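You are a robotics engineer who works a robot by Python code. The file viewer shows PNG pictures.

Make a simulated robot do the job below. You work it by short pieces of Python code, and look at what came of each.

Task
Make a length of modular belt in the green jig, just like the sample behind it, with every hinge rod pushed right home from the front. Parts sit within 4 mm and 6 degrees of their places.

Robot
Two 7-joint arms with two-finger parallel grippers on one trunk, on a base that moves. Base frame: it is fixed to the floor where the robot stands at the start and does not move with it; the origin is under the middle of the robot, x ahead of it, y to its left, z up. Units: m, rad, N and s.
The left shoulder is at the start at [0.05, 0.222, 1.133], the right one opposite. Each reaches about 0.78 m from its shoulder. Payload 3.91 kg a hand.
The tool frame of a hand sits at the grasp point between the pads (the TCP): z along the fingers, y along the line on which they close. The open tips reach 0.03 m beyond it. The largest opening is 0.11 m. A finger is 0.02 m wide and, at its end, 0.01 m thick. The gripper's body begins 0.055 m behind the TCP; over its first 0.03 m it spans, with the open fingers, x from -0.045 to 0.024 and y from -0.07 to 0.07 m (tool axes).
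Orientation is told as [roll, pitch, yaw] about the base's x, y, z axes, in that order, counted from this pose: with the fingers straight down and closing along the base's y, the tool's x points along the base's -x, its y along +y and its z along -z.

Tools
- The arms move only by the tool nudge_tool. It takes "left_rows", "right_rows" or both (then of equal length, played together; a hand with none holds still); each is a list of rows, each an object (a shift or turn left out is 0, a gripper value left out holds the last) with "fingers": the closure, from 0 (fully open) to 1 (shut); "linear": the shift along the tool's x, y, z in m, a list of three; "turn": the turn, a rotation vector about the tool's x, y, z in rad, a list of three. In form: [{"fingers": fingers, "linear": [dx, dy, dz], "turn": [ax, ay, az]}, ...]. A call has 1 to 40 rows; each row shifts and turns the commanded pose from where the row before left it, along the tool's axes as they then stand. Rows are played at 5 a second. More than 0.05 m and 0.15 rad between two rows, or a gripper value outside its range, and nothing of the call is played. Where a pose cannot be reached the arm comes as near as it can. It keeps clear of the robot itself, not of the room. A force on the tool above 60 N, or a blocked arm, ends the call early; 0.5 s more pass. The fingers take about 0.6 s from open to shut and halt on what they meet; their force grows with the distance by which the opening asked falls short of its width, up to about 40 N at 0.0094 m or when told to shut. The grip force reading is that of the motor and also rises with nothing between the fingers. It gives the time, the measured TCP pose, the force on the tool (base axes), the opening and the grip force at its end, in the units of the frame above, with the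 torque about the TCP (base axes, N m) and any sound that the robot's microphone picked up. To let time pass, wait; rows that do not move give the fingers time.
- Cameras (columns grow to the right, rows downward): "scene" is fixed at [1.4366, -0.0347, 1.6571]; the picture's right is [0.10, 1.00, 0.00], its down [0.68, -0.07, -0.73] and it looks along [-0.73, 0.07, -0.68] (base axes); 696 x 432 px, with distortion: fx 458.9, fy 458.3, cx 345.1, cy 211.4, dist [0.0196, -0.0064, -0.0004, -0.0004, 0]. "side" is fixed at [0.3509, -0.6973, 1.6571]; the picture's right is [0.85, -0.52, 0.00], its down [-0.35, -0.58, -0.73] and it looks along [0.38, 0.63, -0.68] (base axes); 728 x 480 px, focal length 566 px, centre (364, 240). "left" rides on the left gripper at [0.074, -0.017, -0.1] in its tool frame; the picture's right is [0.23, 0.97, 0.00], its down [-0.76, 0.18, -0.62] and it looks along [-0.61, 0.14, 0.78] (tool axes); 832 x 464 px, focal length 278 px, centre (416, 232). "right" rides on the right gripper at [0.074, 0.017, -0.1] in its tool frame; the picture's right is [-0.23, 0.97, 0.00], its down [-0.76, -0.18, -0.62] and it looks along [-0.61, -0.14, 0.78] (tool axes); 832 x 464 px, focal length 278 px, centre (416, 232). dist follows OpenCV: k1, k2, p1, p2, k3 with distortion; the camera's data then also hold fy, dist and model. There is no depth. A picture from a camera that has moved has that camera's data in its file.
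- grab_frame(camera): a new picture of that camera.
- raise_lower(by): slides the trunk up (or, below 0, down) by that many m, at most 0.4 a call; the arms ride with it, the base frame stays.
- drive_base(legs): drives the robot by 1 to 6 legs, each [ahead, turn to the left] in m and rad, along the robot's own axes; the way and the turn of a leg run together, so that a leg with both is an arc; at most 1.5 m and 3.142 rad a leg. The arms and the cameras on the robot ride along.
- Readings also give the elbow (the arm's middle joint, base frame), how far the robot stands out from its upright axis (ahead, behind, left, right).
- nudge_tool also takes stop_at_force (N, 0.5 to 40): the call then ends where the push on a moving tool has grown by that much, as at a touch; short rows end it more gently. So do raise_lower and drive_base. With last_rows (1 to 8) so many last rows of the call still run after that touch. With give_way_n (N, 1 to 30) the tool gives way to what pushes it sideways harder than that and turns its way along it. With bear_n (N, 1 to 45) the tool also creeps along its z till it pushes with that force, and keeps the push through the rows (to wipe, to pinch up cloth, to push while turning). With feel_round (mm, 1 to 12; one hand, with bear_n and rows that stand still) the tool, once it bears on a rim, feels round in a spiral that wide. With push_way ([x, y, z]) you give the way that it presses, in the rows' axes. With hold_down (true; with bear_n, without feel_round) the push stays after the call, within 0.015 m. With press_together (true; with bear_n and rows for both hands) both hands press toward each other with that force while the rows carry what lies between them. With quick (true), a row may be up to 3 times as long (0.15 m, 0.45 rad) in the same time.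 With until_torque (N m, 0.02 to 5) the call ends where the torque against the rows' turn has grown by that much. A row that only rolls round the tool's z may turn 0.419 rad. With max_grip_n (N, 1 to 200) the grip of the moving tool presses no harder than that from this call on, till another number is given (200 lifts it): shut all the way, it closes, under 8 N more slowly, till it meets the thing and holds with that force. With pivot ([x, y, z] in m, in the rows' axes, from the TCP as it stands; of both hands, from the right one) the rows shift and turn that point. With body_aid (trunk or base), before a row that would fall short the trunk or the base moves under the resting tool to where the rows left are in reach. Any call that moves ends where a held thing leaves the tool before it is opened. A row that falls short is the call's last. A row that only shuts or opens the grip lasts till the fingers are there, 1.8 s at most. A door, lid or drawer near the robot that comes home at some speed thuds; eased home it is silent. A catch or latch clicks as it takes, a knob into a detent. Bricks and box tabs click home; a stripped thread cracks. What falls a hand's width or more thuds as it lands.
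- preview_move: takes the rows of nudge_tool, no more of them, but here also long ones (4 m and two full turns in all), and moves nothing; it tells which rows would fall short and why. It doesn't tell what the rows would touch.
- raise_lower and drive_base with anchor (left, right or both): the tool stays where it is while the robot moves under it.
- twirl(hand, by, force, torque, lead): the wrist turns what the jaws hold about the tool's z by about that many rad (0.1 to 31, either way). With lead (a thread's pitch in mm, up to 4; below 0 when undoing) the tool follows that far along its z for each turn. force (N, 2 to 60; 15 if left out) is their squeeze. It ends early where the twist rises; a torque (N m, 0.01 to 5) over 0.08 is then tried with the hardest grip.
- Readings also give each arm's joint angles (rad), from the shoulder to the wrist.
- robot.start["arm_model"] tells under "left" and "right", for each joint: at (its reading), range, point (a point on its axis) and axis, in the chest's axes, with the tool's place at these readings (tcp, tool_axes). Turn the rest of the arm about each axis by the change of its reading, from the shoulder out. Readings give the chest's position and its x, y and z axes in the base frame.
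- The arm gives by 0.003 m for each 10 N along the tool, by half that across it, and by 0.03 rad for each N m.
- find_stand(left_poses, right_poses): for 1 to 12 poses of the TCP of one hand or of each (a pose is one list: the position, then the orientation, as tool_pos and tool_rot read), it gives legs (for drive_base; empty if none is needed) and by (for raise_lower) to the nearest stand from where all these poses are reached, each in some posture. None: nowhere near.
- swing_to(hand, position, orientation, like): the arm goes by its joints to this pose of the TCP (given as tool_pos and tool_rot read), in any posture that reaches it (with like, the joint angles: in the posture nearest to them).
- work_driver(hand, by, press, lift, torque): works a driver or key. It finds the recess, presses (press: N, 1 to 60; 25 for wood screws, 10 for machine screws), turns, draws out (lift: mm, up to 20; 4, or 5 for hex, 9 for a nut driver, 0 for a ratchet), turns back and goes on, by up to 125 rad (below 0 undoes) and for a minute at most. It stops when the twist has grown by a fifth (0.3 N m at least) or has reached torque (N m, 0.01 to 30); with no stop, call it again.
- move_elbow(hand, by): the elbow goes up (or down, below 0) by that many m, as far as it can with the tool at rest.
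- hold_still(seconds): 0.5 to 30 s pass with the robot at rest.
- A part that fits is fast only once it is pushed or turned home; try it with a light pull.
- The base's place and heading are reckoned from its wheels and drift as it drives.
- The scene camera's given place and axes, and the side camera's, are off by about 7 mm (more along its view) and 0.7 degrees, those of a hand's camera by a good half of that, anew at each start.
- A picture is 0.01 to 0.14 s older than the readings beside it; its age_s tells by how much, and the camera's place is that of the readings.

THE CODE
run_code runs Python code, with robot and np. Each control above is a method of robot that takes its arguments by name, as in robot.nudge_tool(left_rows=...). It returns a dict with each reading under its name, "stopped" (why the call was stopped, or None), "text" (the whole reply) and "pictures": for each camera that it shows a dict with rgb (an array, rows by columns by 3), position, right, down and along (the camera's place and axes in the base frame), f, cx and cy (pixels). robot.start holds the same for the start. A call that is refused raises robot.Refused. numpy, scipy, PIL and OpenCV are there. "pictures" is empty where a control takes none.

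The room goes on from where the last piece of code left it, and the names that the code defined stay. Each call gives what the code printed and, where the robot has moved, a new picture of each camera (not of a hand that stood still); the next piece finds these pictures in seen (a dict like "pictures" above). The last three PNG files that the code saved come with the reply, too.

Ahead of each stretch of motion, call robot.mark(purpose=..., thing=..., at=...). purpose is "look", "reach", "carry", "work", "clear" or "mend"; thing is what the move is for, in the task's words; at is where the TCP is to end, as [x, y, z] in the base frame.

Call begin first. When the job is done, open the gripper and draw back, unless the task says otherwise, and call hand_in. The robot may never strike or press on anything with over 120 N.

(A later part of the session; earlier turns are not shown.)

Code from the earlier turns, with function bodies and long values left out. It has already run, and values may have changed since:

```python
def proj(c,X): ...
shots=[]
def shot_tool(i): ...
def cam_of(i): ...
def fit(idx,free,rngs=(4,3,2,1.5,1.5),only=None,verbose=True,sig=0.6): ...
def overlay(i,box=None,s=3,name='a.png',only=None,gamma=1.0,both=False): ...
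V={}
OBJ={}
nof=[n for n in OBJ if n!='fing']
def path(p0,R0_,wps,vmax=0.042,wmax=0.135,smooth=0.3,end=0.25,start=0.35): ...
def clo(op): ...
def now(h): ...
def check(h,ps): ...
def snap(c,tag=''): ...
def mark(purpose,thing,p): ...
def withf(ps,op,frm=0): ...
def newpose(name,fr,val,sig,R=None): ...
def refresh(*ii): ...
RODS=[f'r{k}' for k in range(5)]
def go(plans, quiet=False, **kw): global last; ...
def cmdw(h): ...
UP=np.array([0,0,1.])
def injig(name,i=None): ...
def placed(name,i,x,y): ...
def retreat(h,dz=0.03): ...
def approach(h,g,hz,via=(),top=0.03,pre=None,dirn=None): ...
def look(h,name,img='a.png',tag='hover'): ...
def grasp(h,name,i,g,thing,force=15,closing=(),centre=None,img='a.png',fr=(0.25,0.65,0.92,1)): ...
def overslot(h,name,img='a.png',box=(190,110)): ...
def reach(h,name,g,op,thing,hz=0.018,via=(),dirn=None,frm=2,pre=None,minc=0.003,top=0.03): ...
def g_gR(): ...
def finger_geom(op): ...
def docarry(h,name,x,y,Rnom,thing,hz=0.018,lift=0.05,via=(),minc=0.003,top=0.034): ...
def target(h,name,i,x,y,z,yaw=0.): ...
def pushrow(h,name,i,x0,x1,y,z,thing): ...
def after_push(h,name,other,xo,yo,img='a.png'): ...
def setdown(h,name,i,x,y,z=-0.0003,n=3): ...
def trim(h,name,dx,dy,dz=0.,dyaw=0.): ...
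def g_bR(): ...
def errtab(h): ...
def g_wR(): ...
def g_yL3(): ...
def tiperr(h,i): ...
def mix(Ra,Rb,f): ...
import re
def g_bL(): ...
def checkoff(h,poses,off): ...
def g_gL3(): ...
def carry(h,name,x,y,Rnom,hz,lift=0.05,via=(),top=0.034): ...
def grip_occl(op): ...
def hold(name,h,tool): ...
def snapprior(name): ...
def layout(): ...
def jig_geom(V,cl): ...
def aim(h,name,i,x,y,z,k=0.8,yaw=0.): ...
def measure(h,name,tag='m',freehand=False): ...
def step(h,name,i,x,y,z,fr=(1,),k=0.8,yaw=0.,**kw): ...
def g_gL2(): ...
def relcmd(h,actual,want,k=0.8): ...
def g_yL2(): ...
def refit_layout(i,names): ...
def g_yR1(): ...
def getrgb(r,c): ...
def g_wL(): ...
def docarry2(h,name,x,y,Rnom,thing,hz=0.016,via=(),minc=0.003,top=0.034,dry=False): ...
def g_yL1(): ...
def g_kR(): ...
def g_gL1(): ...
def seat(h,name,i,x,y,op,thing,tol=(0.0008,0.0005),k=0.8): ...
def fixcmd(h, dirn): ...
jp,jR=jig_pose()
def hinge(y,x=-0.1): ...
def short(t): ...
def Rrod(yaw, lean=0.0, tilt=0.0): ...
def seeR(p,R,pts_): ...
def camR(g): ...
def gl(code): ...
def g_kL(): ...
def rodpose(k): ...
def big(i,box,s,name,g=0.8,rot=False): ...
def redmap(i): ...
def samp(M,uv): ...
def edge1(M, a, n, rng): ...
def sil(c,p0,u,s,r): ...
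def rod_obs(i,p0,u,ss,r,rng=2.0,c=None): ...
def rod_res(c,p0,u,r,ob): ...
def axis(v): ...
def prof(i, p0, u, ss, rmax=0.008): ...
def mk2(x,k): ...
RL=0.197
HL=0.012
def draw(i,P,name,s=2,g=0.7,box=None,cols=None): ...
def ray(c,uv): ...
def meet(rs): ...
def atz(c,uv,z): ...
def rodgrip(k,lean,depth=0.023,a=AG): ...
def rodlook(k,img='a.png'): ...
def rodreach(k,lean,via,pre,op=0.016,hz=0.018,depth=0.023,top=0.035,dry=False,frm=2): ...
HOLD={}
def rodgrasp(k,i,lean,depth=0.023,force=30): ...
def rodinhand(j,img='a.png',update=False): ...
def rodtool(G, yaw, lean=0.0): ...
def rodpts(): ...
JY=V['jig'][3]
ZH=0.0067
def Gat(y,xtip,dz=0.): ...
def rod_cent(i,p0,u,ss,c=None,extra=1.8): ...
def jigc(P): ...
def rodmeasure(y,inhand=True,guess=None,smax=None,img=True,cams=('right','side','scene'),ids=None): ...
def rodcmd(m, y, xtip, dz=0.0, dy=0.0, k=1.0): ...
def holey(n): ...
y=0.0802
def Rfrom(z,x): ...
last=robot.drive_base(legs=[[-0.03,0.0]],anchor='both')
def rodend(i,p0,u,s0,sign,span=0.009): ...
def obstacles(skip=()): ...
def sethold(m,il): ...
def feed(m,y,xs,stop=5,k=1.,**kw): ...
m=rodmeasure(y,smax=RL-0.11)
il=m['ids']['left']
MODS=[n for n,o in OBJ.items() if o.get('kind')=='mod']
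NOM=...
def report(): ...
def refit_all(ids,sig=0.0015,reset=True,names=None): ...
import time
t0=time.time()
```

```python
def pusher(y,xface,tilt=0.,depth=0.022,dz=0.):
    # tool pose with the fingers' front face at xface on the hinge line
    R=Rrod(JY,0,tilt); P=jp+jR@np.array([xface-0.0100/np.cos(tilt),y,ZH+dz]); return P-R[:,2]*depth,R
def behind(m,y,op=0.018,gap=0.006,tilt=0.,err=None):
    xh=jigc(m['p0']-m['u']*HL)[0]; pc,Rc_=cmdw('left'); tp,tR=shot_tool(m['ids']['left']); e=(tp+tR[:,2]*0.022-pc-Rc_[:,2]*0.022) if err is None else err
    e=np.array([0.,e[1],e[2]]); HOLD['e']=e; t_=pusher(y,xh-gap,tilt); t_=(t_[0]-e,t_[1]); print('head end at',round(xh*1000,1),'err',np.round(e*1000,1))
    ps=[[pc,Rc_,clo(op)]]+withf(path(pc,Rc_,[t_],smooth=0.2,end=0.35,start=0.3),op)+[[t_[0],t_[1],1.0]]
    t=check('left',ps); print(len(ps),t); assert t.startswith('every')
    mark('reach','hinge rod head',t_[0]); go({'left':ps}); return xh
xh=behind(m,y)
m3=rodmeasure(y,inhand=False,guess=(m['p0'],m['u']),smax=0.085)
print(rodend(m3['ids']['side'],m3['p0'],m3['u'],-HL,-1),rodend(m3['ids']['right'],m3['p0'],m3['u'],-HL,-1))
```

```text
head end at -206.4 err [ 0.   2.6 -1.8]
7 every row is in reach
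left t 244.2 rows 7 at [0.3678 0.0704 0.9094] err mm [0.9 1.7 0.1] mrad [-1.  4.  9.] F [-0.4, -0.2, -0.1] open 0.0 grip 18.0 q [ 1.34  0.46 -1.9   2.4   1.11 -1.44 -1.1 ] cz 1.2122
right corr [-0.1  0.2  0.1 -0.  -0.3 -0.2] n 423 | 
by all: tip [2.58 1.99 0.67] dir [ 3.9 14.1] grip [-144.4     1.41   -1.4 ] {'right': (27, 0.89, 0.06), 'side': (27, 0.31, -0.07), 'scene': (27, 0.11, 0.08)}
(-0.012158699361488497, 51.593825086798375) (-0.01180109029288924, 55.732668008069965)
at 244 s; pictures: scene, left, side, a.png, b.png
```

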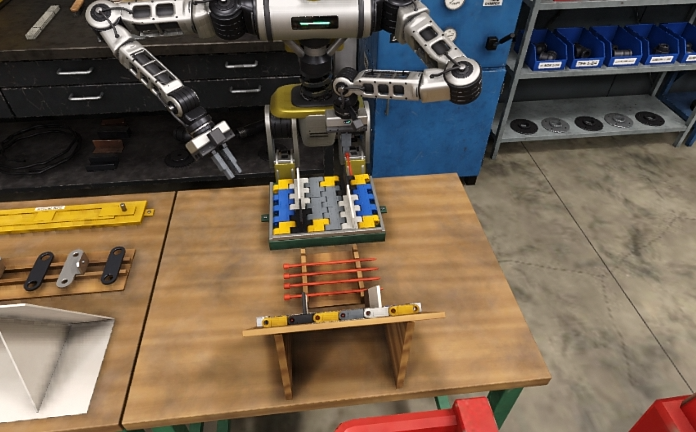

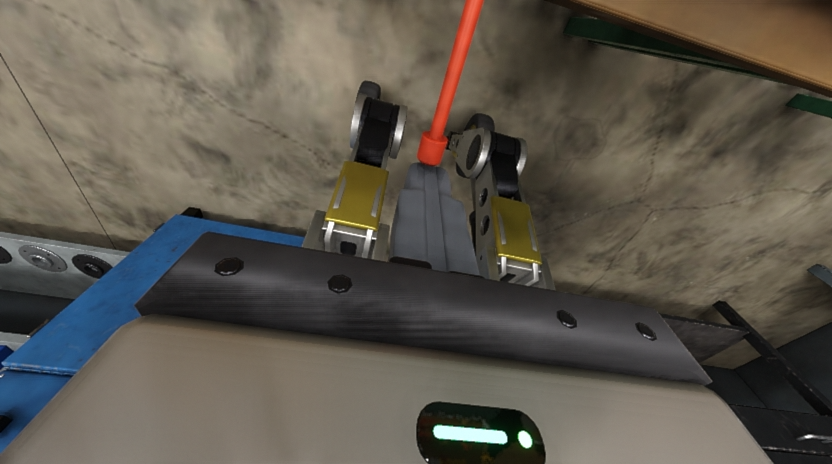

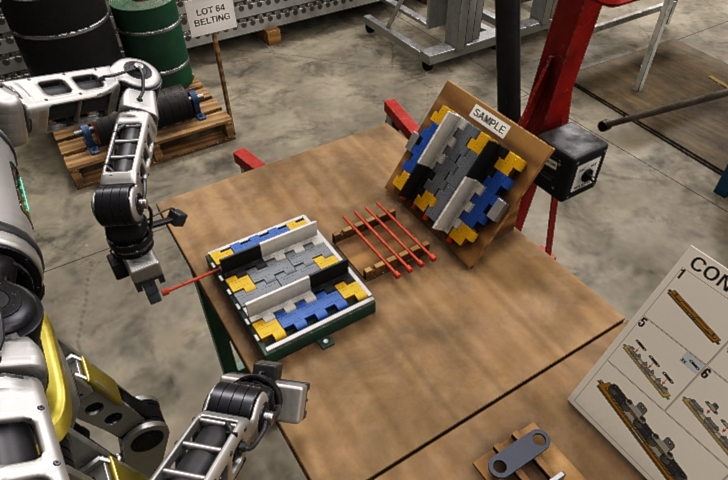

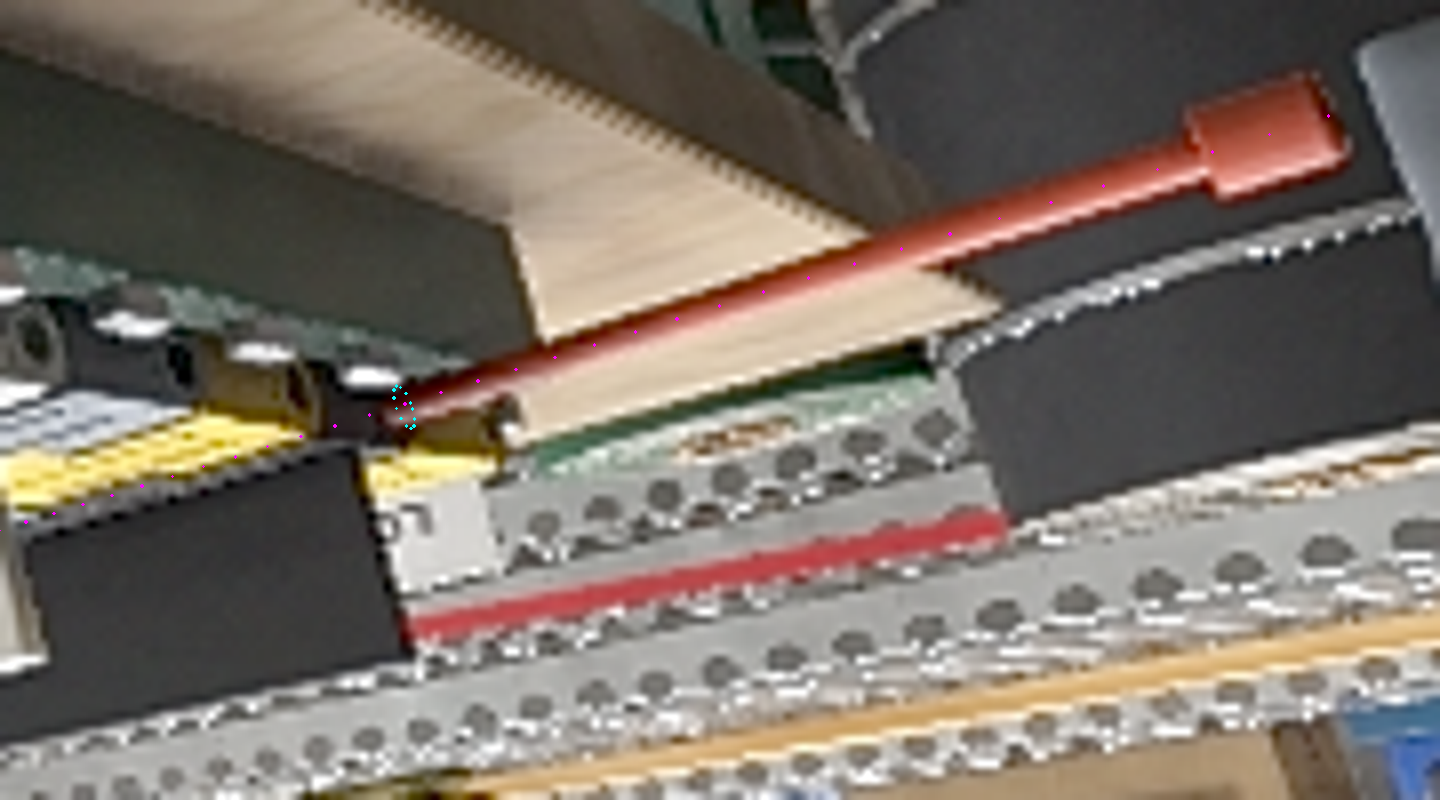

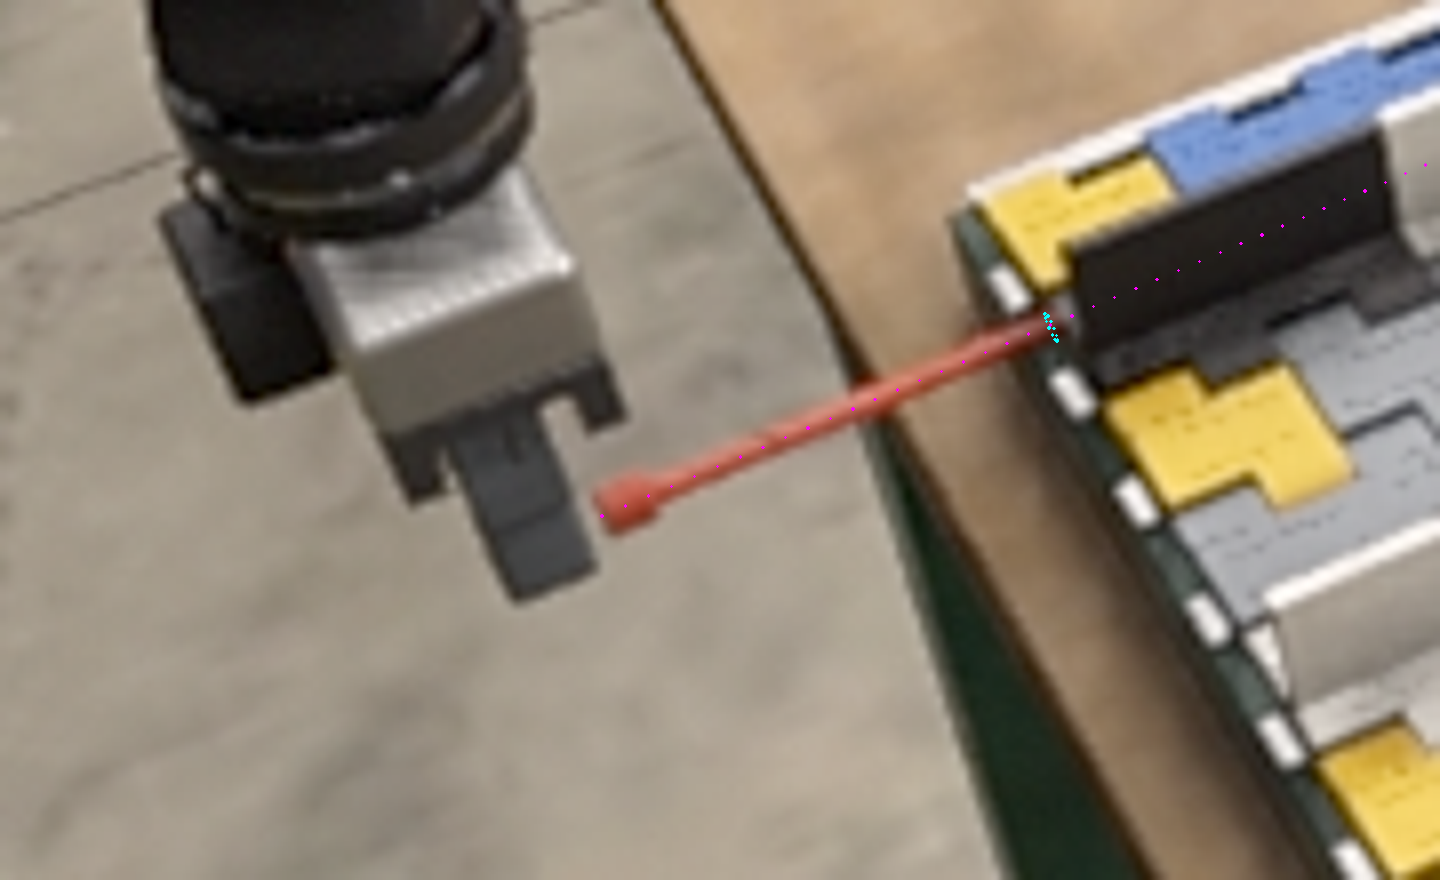

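```python
def push(y,xs,stop=5,dy=0.,dz=0.,**kw):
    ps=[]
    for xf in xs:
        t_=pusher(y+dy,xf,dz=dz); ps.append([t_[0]-HOLD['e'],t_[1],None])
    mark('work','hinge rod',ps[-1][0]); go({'left':ps},stop_at_force=stop,**kw)
    if last['stopped']: fixcmd('left',jR[:,0])
    print([l for l in last['text'].split('\n') if not re.match(r'^(time_s|left_|right_|trunk travel|robot x|stands out|chest|stops so far|left joints|right joints)',l)],'face at',round((jigc(now('left')[0])[0]+0.01)*1000,1))
push(y,(-0.205,-0.19,-0.16,-0.13,-0.117),dz=-0.0015)
def headlook(y,s=10):
    ir=snap('right','head'); il=snap('left','head'); isd=snap('side','head'); isc=snap('scene','head'); ids=dict(left=il,right=ir,side=isd,scene=isc)
    for i_ in ids.values(): shots[i_]['skip']=list(RODS)
    fit([ir],[f's{ir}'],rngs=(3,2,1.5),only=nof,verbose=False)
    q=proj(cam_of(ir),hinge(y)[None])[0].astype(int); draw(ir,[],'a.png',s,0.55,(q[0]-50,q[1]-40,q[0]+70,q[1]+40))
    big(il,(300,20,620,260),4,'b.png',0.6); return ids
ids=headlook(y)
```

```text
left t 248.3 rows 5 at [0.4625 0.072  0.908 ] err mm [0.2 1.6 0.2] mrad [-1.  4. 10.] F [0.4, 0.0, 0.5] open 0.0 grip 19.1 q [ 1.41  0.52 -1.84  2.13  1.26 -1.36 -1.46] cz 1.2122
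[] face at -116.8
at 248 s; pictures: scene, left, side, a.png, b.png
```

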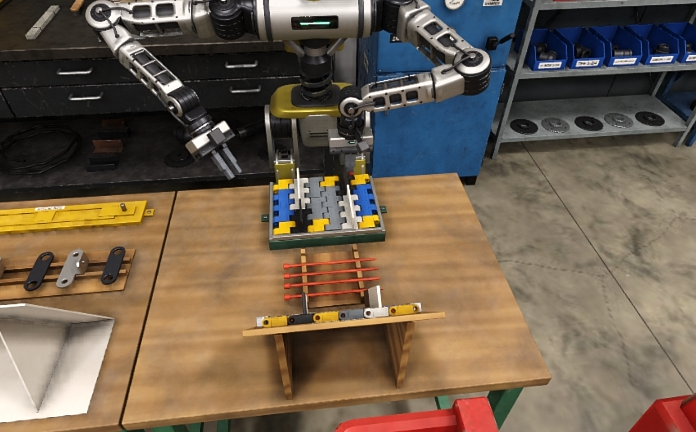

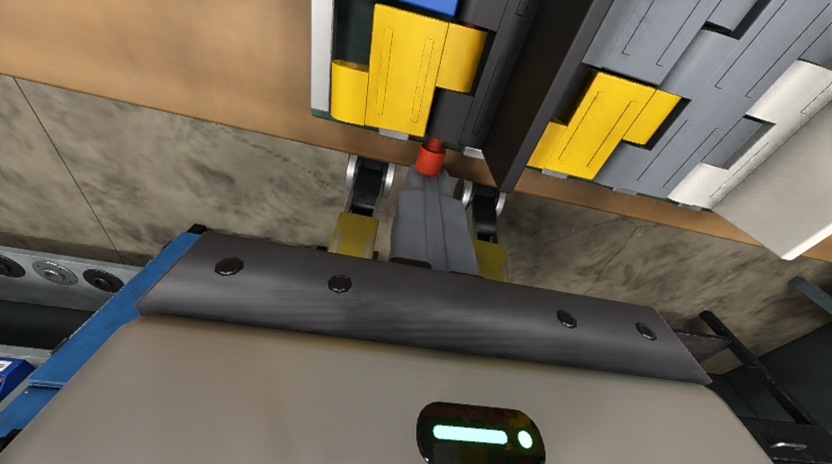

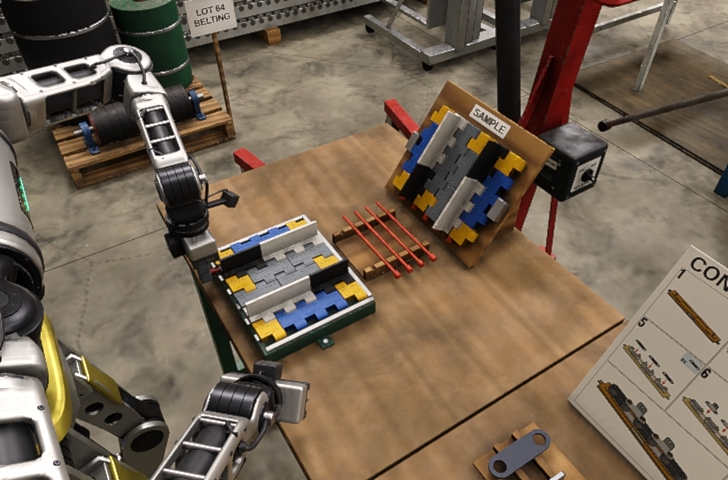

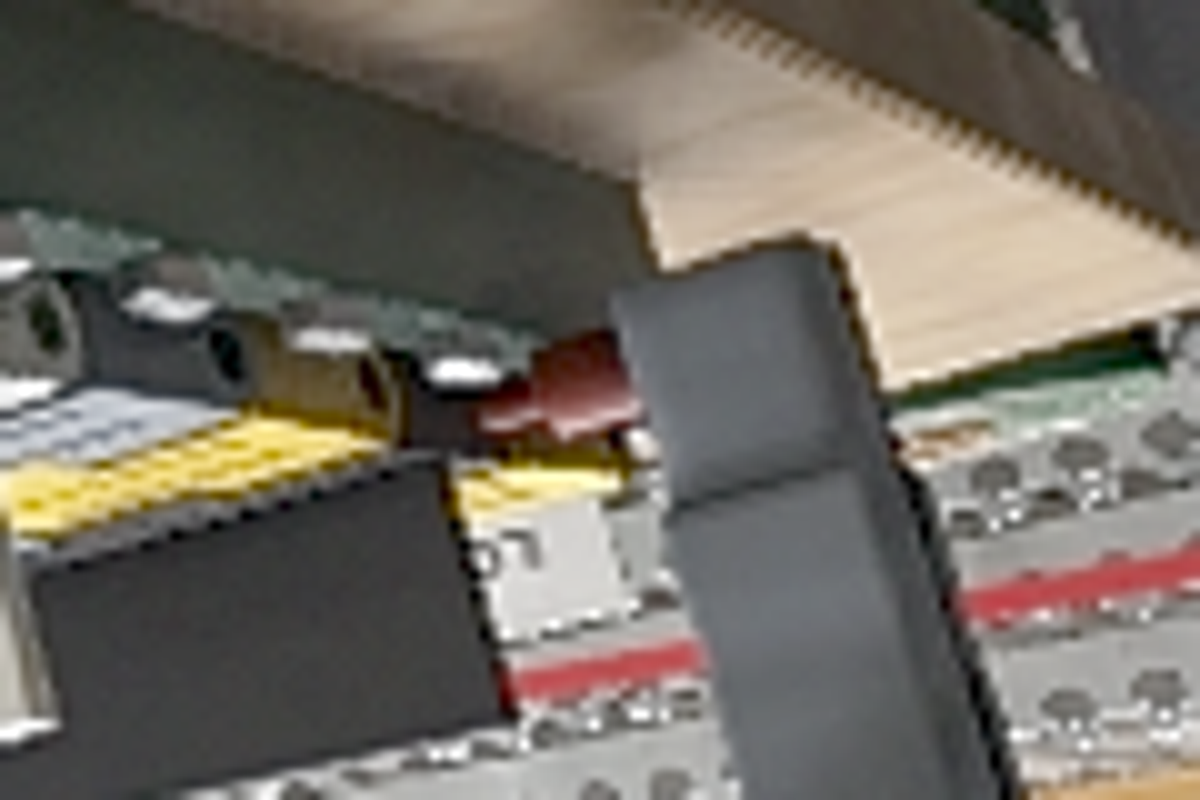

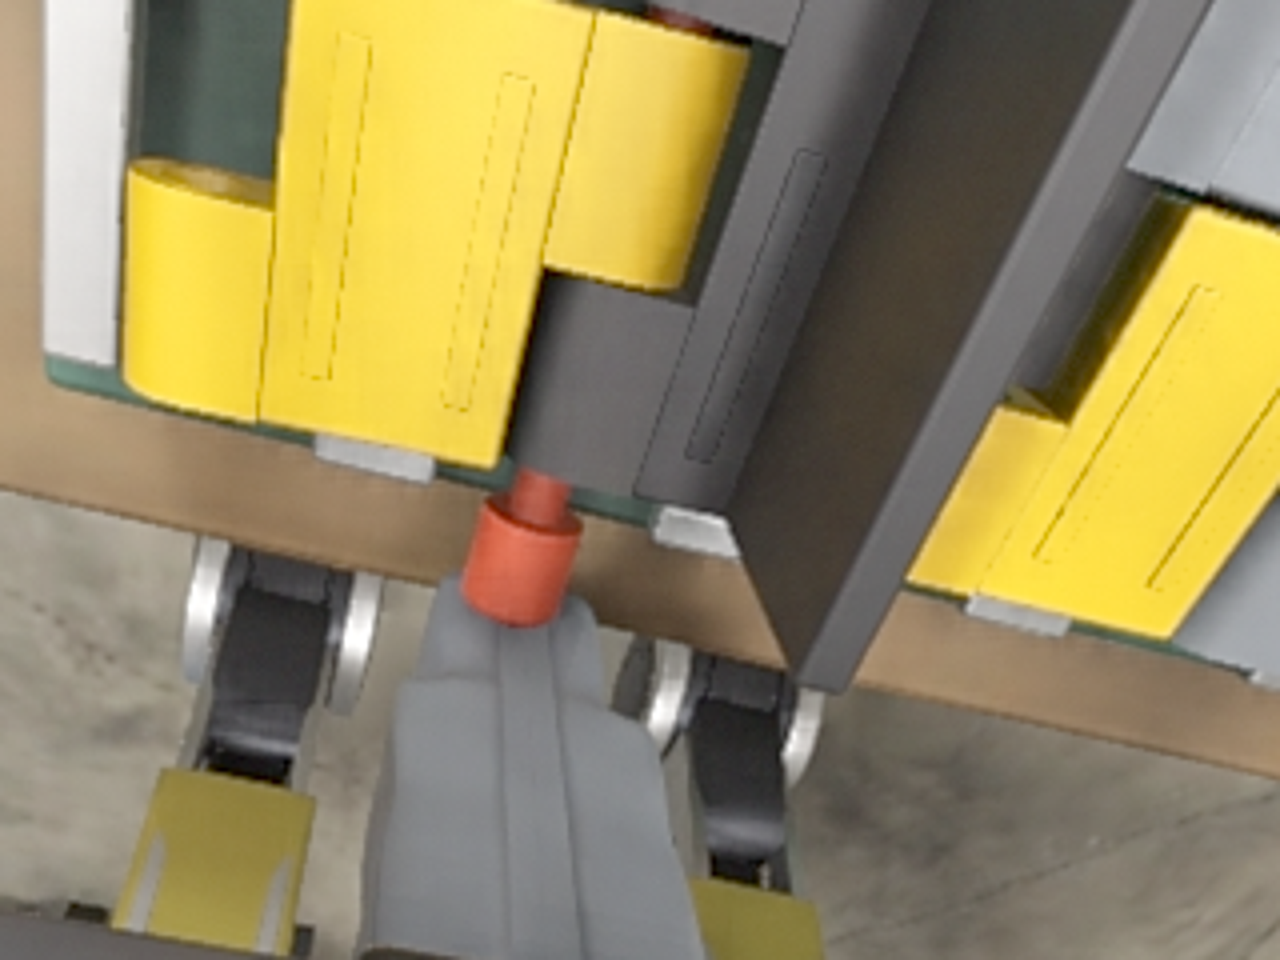

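```python
refit_all(ids,sig=0.001)
def headfit(il,y,img='b.png',x0=None):
    # x of the rod head's end from the left camera: fit the head's side edges and the rim of its end face
    c=cam_of(il); M=redmap(il); ey=jR[:,1]; ex=jR[:,0]
    xs=np.arange(-0.125,-0.09,0.0001); v=samp(M,proj(c,np.array([hinge(y,x_)+UP*0.0045 for x_ in xs])))
    red=np.where(v>0.5*np.percentile(v,85))[0]; xe=xs[red[0]]
    P=[[hinge(y,x_)+0.005*(ey*np.cos(a)+UP*np.sin(a)) for a in np.arange(0,3.15,0.15)] for x_ in (xe,xe+HL)]
    q=proj(c,hinge(y,-0.103)[None])[0].astype(int)
    if img: draw(il,P,img,10,0.6,(max(q[0]-60,0),max(q[1]-45,0),q[0]+60,q[1]+45),cols=['cyan','lime'])
    return xe
xe=headfit(ids['left'],y+0.0006); print('head end',round(xe*1000,1),'shoulder',round((xe+HL)*1000,1),'front face',round((V[OBJ['kL']['key']][0]-0.0393)*1000,1))
tp,tR=shot_tool(ids['left']); print('finger face',jigc(tp+tR@np.array([0.01,0,0.022]))*1000, jigc(cmdw('left')[0]+cmdw('left')[1]@np.array([0.01,0,0.022]))*1000)
```

```text
n 2753 median |r| 0.22 px
yL2(+0.6,+0.6,+34) bL(+1.8,+0.6,+3) yL3(+0.7,+0.2,+2) kL(+1.6,+0.4,-1) wR(+0.9,+0.6,-3) yL1(+0.3,-0.1,-5) gL2(+0.6,-0.1,-5) gL3(+0.9,+0.4,+1) gL1(+0.9,-0.1,+4) gR(+1.2,-0.1,-4) yR3(+0.7,+0.2,-3) wL(+0.2,-0.3,+2) kR(+0.3,+0.7,-1) yR1(+0.1,-0.7,+2) bR(+0.0,-0.4,+6) yR2(+0.7,+0.5,+1) 
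[array([-0.2, -0.3, -1.3,  0.4, -0.6, -0. ]), array([-0. ,  0.2,  0.3, -0.1, -0.3, -0.2])]
head end -115.9 shoulder -103.9 front face -97.7
finger face [-116.8595   79.2703    6.6482] [-117.0455   77.6421    6.9988]
at 248 s; pictures: b.png
```

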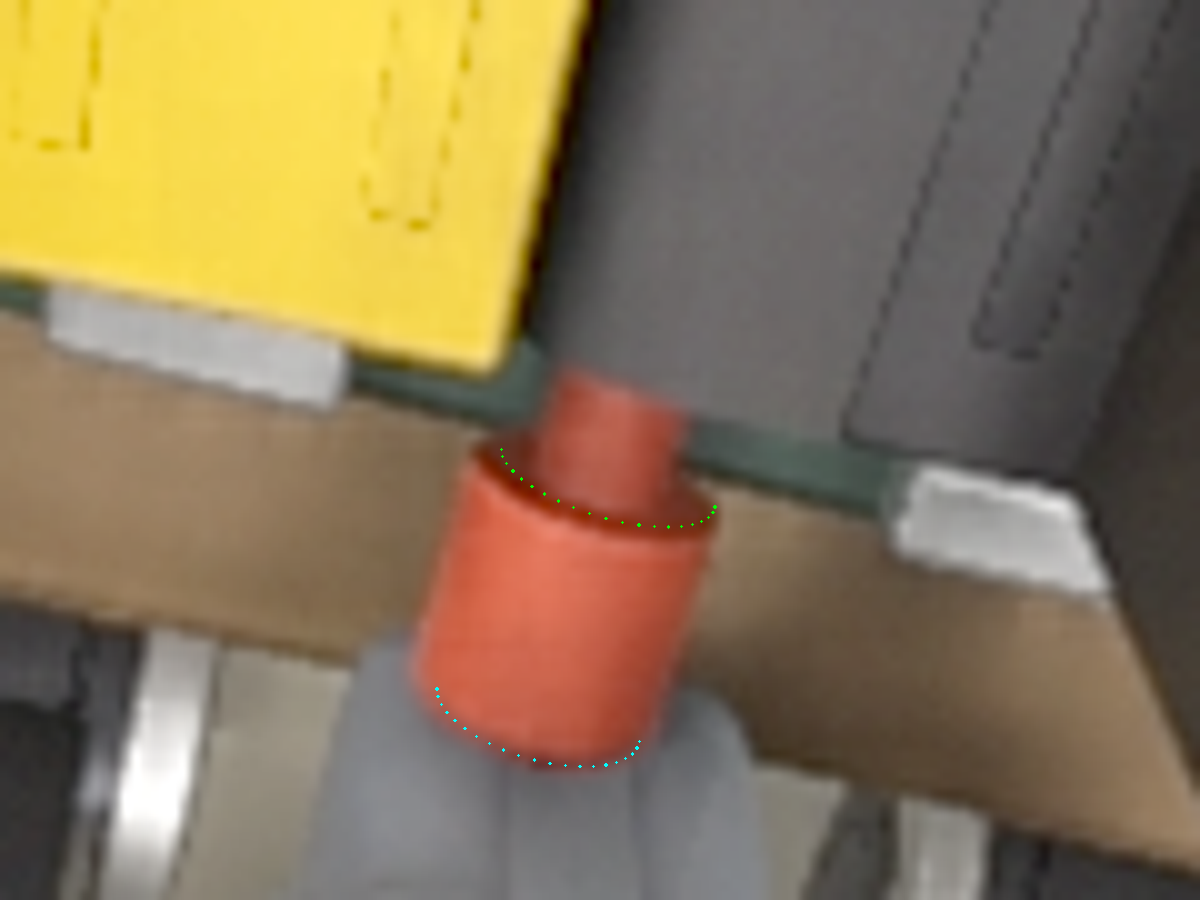

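```python
push(y,(-0.115,-0.113,-0.1115,-0.1105,-0.1097),stop=4,dy=0.0012,dz=-0.0015)
ids=headlook(y); refit_all(ids,sig=0.001); xe=headfit(ids['left'],y+0.0011); print('head end',round(xe*1000,1),'front face',round((V[OBJ['kL']['key']][0]-0.0393)*1000,1))
```

```text
left t 249.6 rows 5 at [0.4707 0.0718 0.9059] err mm [ 1.1  0.1 -1.9] mrad [-1.  5. 10.] F [-1.4, 0.4, 0.0] open 0.0 grip 18.3 q [ 1.41  0.52 -1.83  2.11  1.27 -1.35 -1.48] cz 1.2122
[] face at -108.6
n 2894 median |r| 0.23 px
yL2(+0.7,+0.6,+32) bL(+1.8,+0.7,+8) yL3(+0.8,+0.2,+3) kL(+2.0,+0.3,-6) wR(+1.1,+0.6,-5) yL1(+0.4,-0.2,-4) gL2(+0.7,-0.2,-7) gL3(+0.9,+0.5,+2) gL1(-0.2,-0.2,+6) gR(+0.8,-0.1,-4) yR3(+0.6,+0.2,-3) wL(+0.3,-0.2,+3) kR(+0.3,+0.7,+1) yR1(+0.1,-0.8,+2) bR(+0.1,-0.4,+7) yR2(+0.7,+0.5,+0) 
[array([ 0.6,  0.5,  0.3, -0.4,  0.2,  0.1]), array([-0.1,  0.2,  0. , -0.1, -0.2, -0.3])]
head end -108.8 front face -97.3
at 250 s; pictures: scene, left, side, a.png, b.png
```

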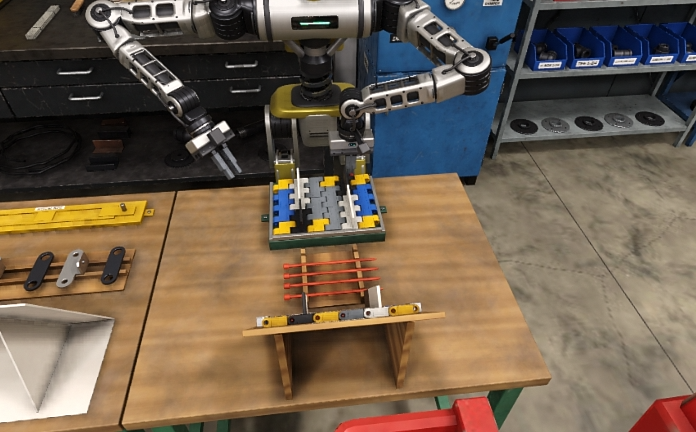

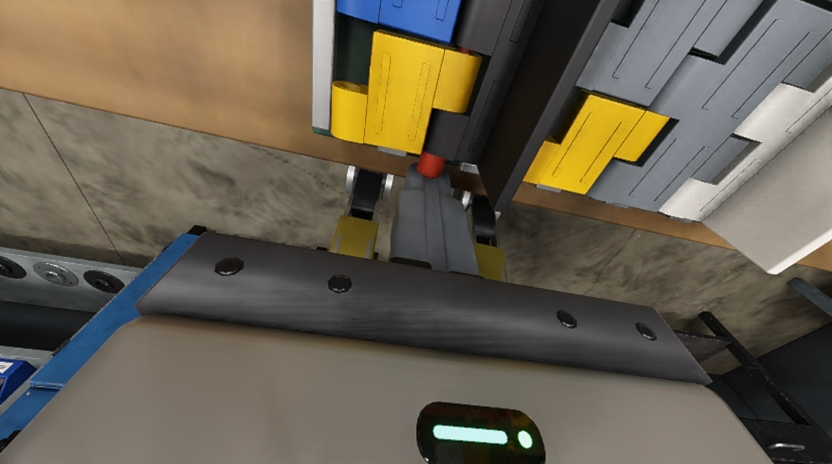

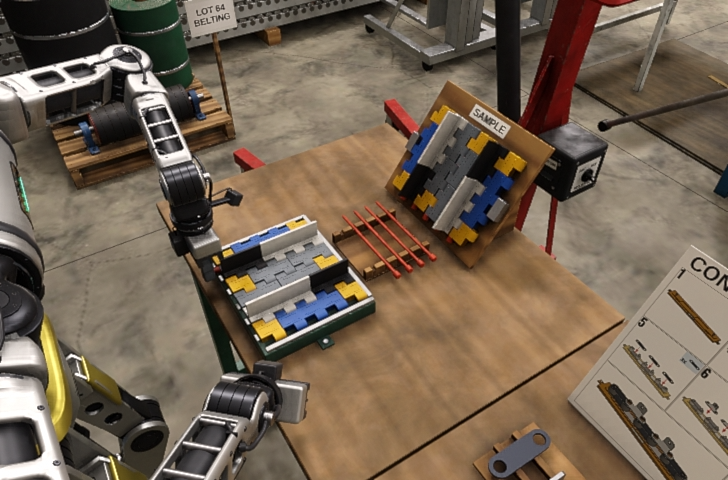

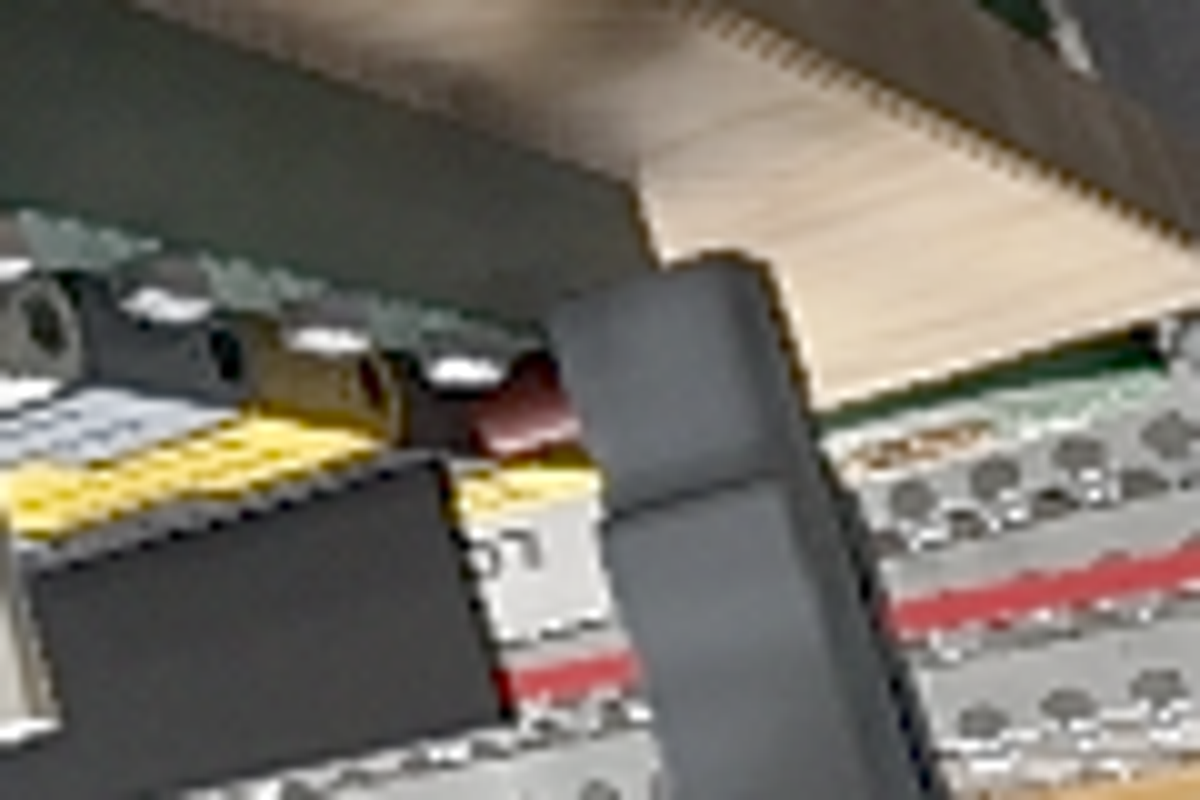

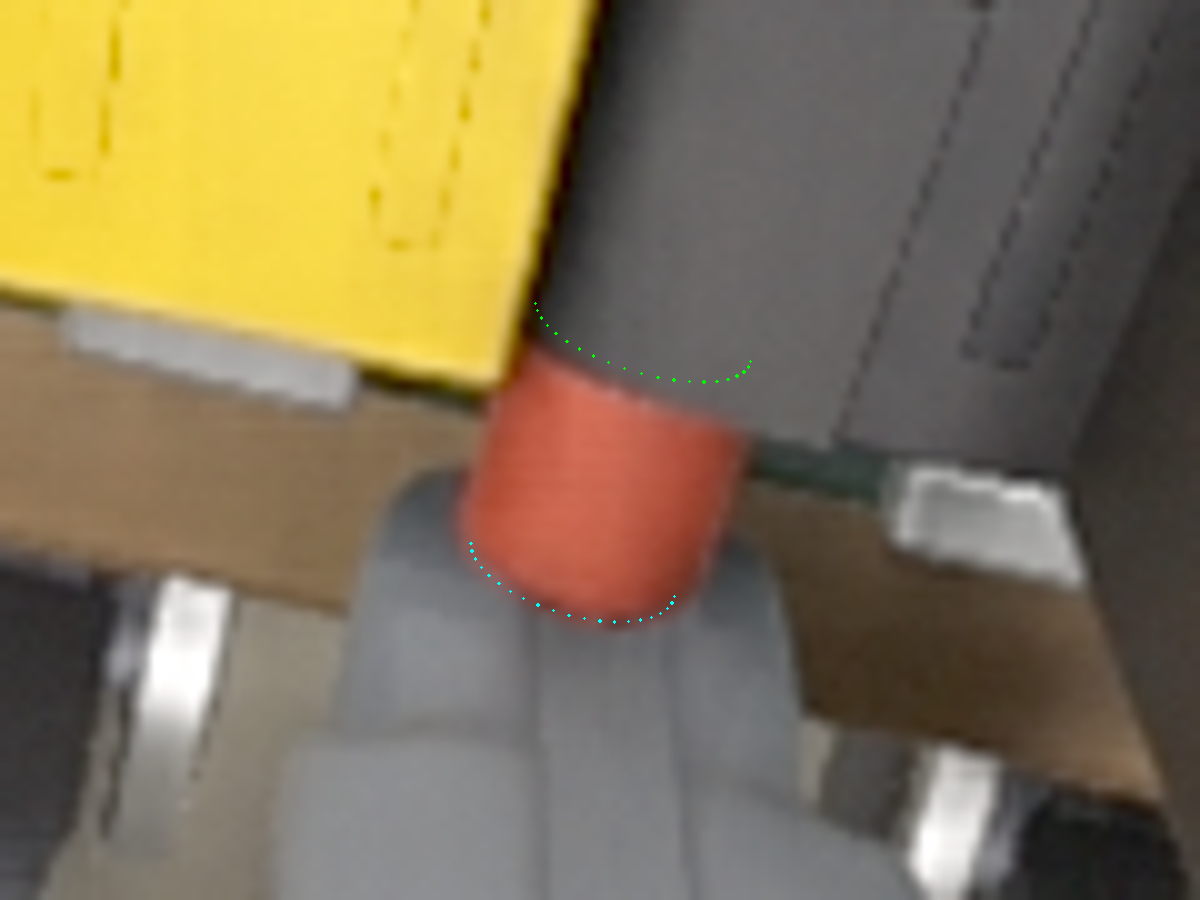

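```python
push(y,(-0.1088,-0.108,-0.1072,-0.1064),stop=8,dy=0.0012,dz=-0.0015)
print(last['left_wrist_force'])
ids=headlook(y); refit_all(ids,sig=0.001); xe=headfit(ids['left'],y+0.0011); print('head end',round(xe*1000,1),'front face',round((V[OBJ['kL']['key']][0]-0.0393)*1000,1))
```

```text
left t 250.6 rows 4 at [0.4707 0.074  0.9064] err mm [-2.1  2.2 -1.4] mrad [-1.  8.  7.] F [-5.6, -0.1, 0.4] open 0.0 grip 18.8 q [ 1.41  0.53 -1.83  2.1   1.28 -1.35 -1.49] cz 1.2127
[] face at -108.6
[-5.6, -0.1, 0.4]
n 2897 median |r| 0.23 px
yL2(+1.4,+0.7,+10) bL(+1.8,+0.8,+7) yL3(+0.8,+0.2,+3) kL(+2.0,+0.4,-18) wR(+1.2,+0.4,-5) yL1(+0.5,-0.1,-3) gL2(+0.8,-0.2,-7) gL3(+0.9,+0.6,+3) gL1(-0.2,-0.2,+7) gR(+1.0,-0.1,-4) yR3(+0.7,+0.2,-3) wL(+0.4,-0.2,+3) kR(+0.3,+0.7,+2) yR1(+0.1,-0.8,+2) bR(+0.0,-0.4,+7) yR2(+0.7,+0.5,-1) 
[array([ 0.7,  0.5,  0.1,  0.5, -0.9, -0. ]), array([-0.4,  0.3, -0.1,  0.3, -0.3, -0.3])]
head end -108.5 front face -97.3
at 251 s; pictures: scene, side, a.png, b.png
```

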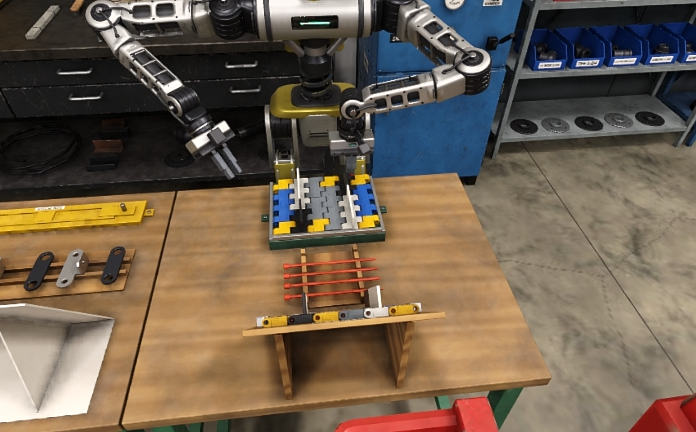

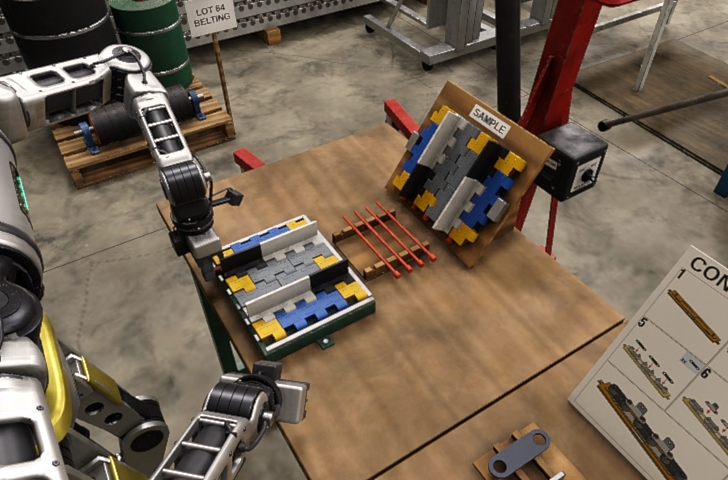

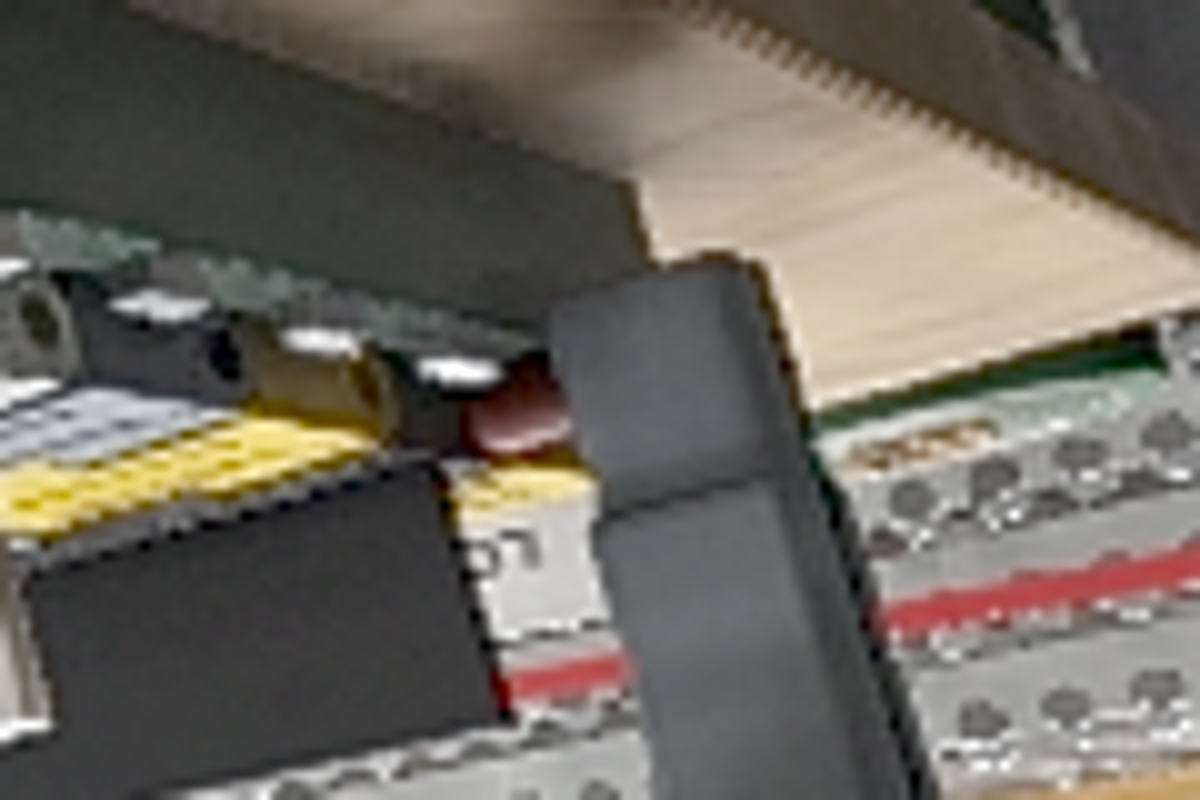

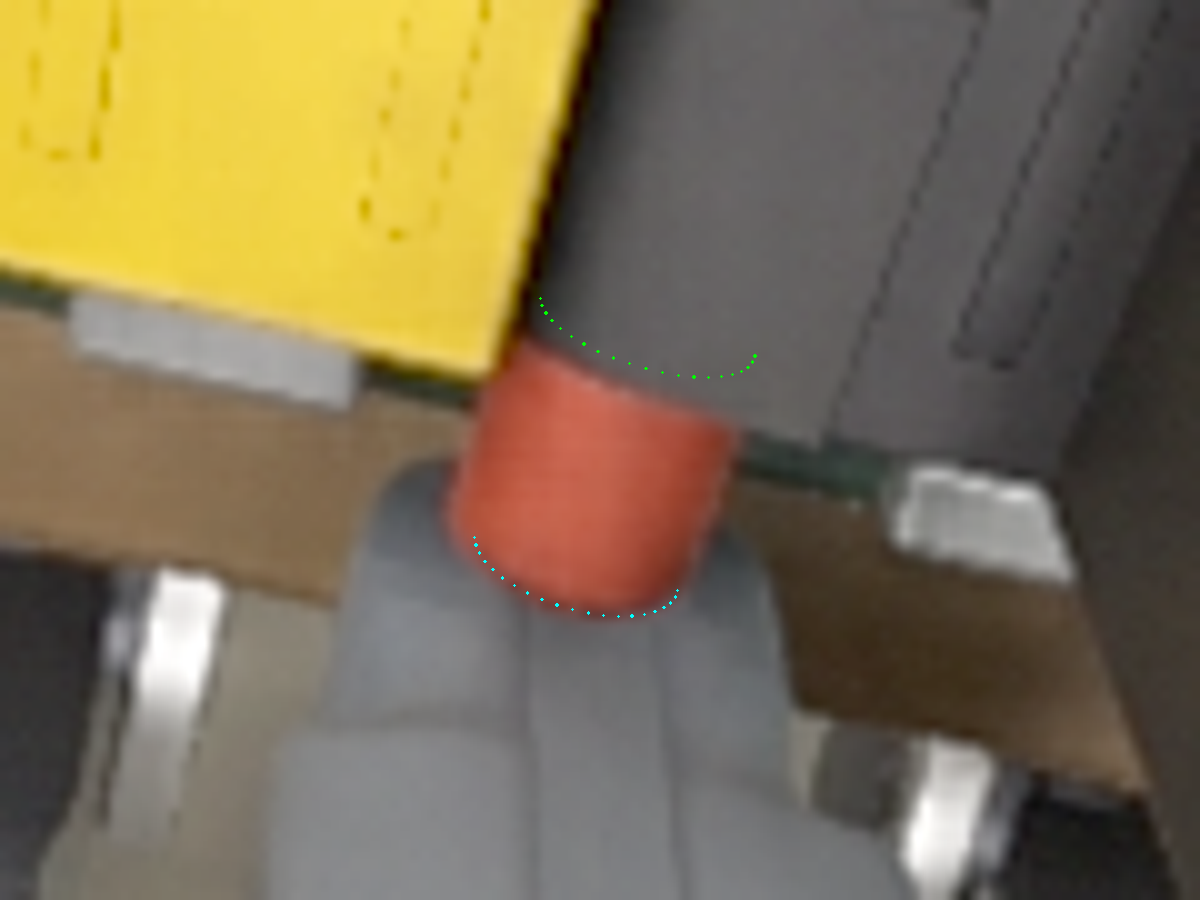

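```python
push(y,(-0.105,-0.1035,-0.102),stop=12,dy=0.0012,dz=-0.0015)
print(last['left_wrist_force']); print(last['text'][-420:])
ids=headlook(y); refit_all(ids,sig=0.001); xe=headfit(ids['left'],y+0.0011); print('head end',round(xe*1000,1),'front face',round((V[OBJ['kL']['key']][0]-0.0393)*1000,1))
```

```text
left t 251.4 rows 3 at [0.4712 0.0741 0.9063] err mm [-6.   2.2 -1.5] mrad [-3. 18.  3.] F [-13.1, 0.2, 1.0] open 0.0 grip 18.5 q [ 1.41  0.53 -1.83  2.09  1.29 -1.35 -1.51] cz 1.2122
[] face at -108.1
[-13.1, 0.2, 1.0]
098, 1.607, -1.723, 2.363, 1.131, -0.436, -0.026]
right_elbow: [0.2107, -0.5232, 1.2034]
left joints allow a turn about the tool's z of: [1.571, -4.887]
trunk travel left (down, up): [-0.457, 0.025]
robot x, y, heading: [0.1571, 0.0002, -0.003]
stands out: [0.417, 0.293, 0.418, 0.583]
chest position: [0.1546, 0.0001, 1.2122]
chest axes: [[1.0, -0.0015, 0.0014], [0.0015, 1.0, 0.0], [-0.0014, 0.0, 1.0]]
stops so far: 1
n 2891 median |r| 0.23 px
yL2(+1.5,+0.9,+7) bL(+1.9,+0.8,+6) yL3(+0.8,+0.2,+3) kL(+2.1,+0.5,-20) wR(+1.2,+0.4,-5) yL1(+0.4,-0.1,-3) gL2(+0.7,-0.2,-8) gL3(+0.9,+0.6,+4) gL1(-0.2,-0.2,+6) gR(+1.0,-0.2,-5) yR3(+0.6,+0.2,-4) wL(+0.3,-0.2,+3) kR(+0.3,+0.7,+3) yR1(+0.0,-0.8,+2) bR(-0.0,-0.3,+7) yR2(+0.7,+0.6,-1) 
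[array([ 1.7,  0.4,  0.7,  0.7, -1.2, -0.1]), array([-0. ,  0.4, -0.3,  0.3, -0.4, -0.3])]
head end -108.2 front face -97.2
at 251 s; pictures: scene, side, a.png, b.png
```

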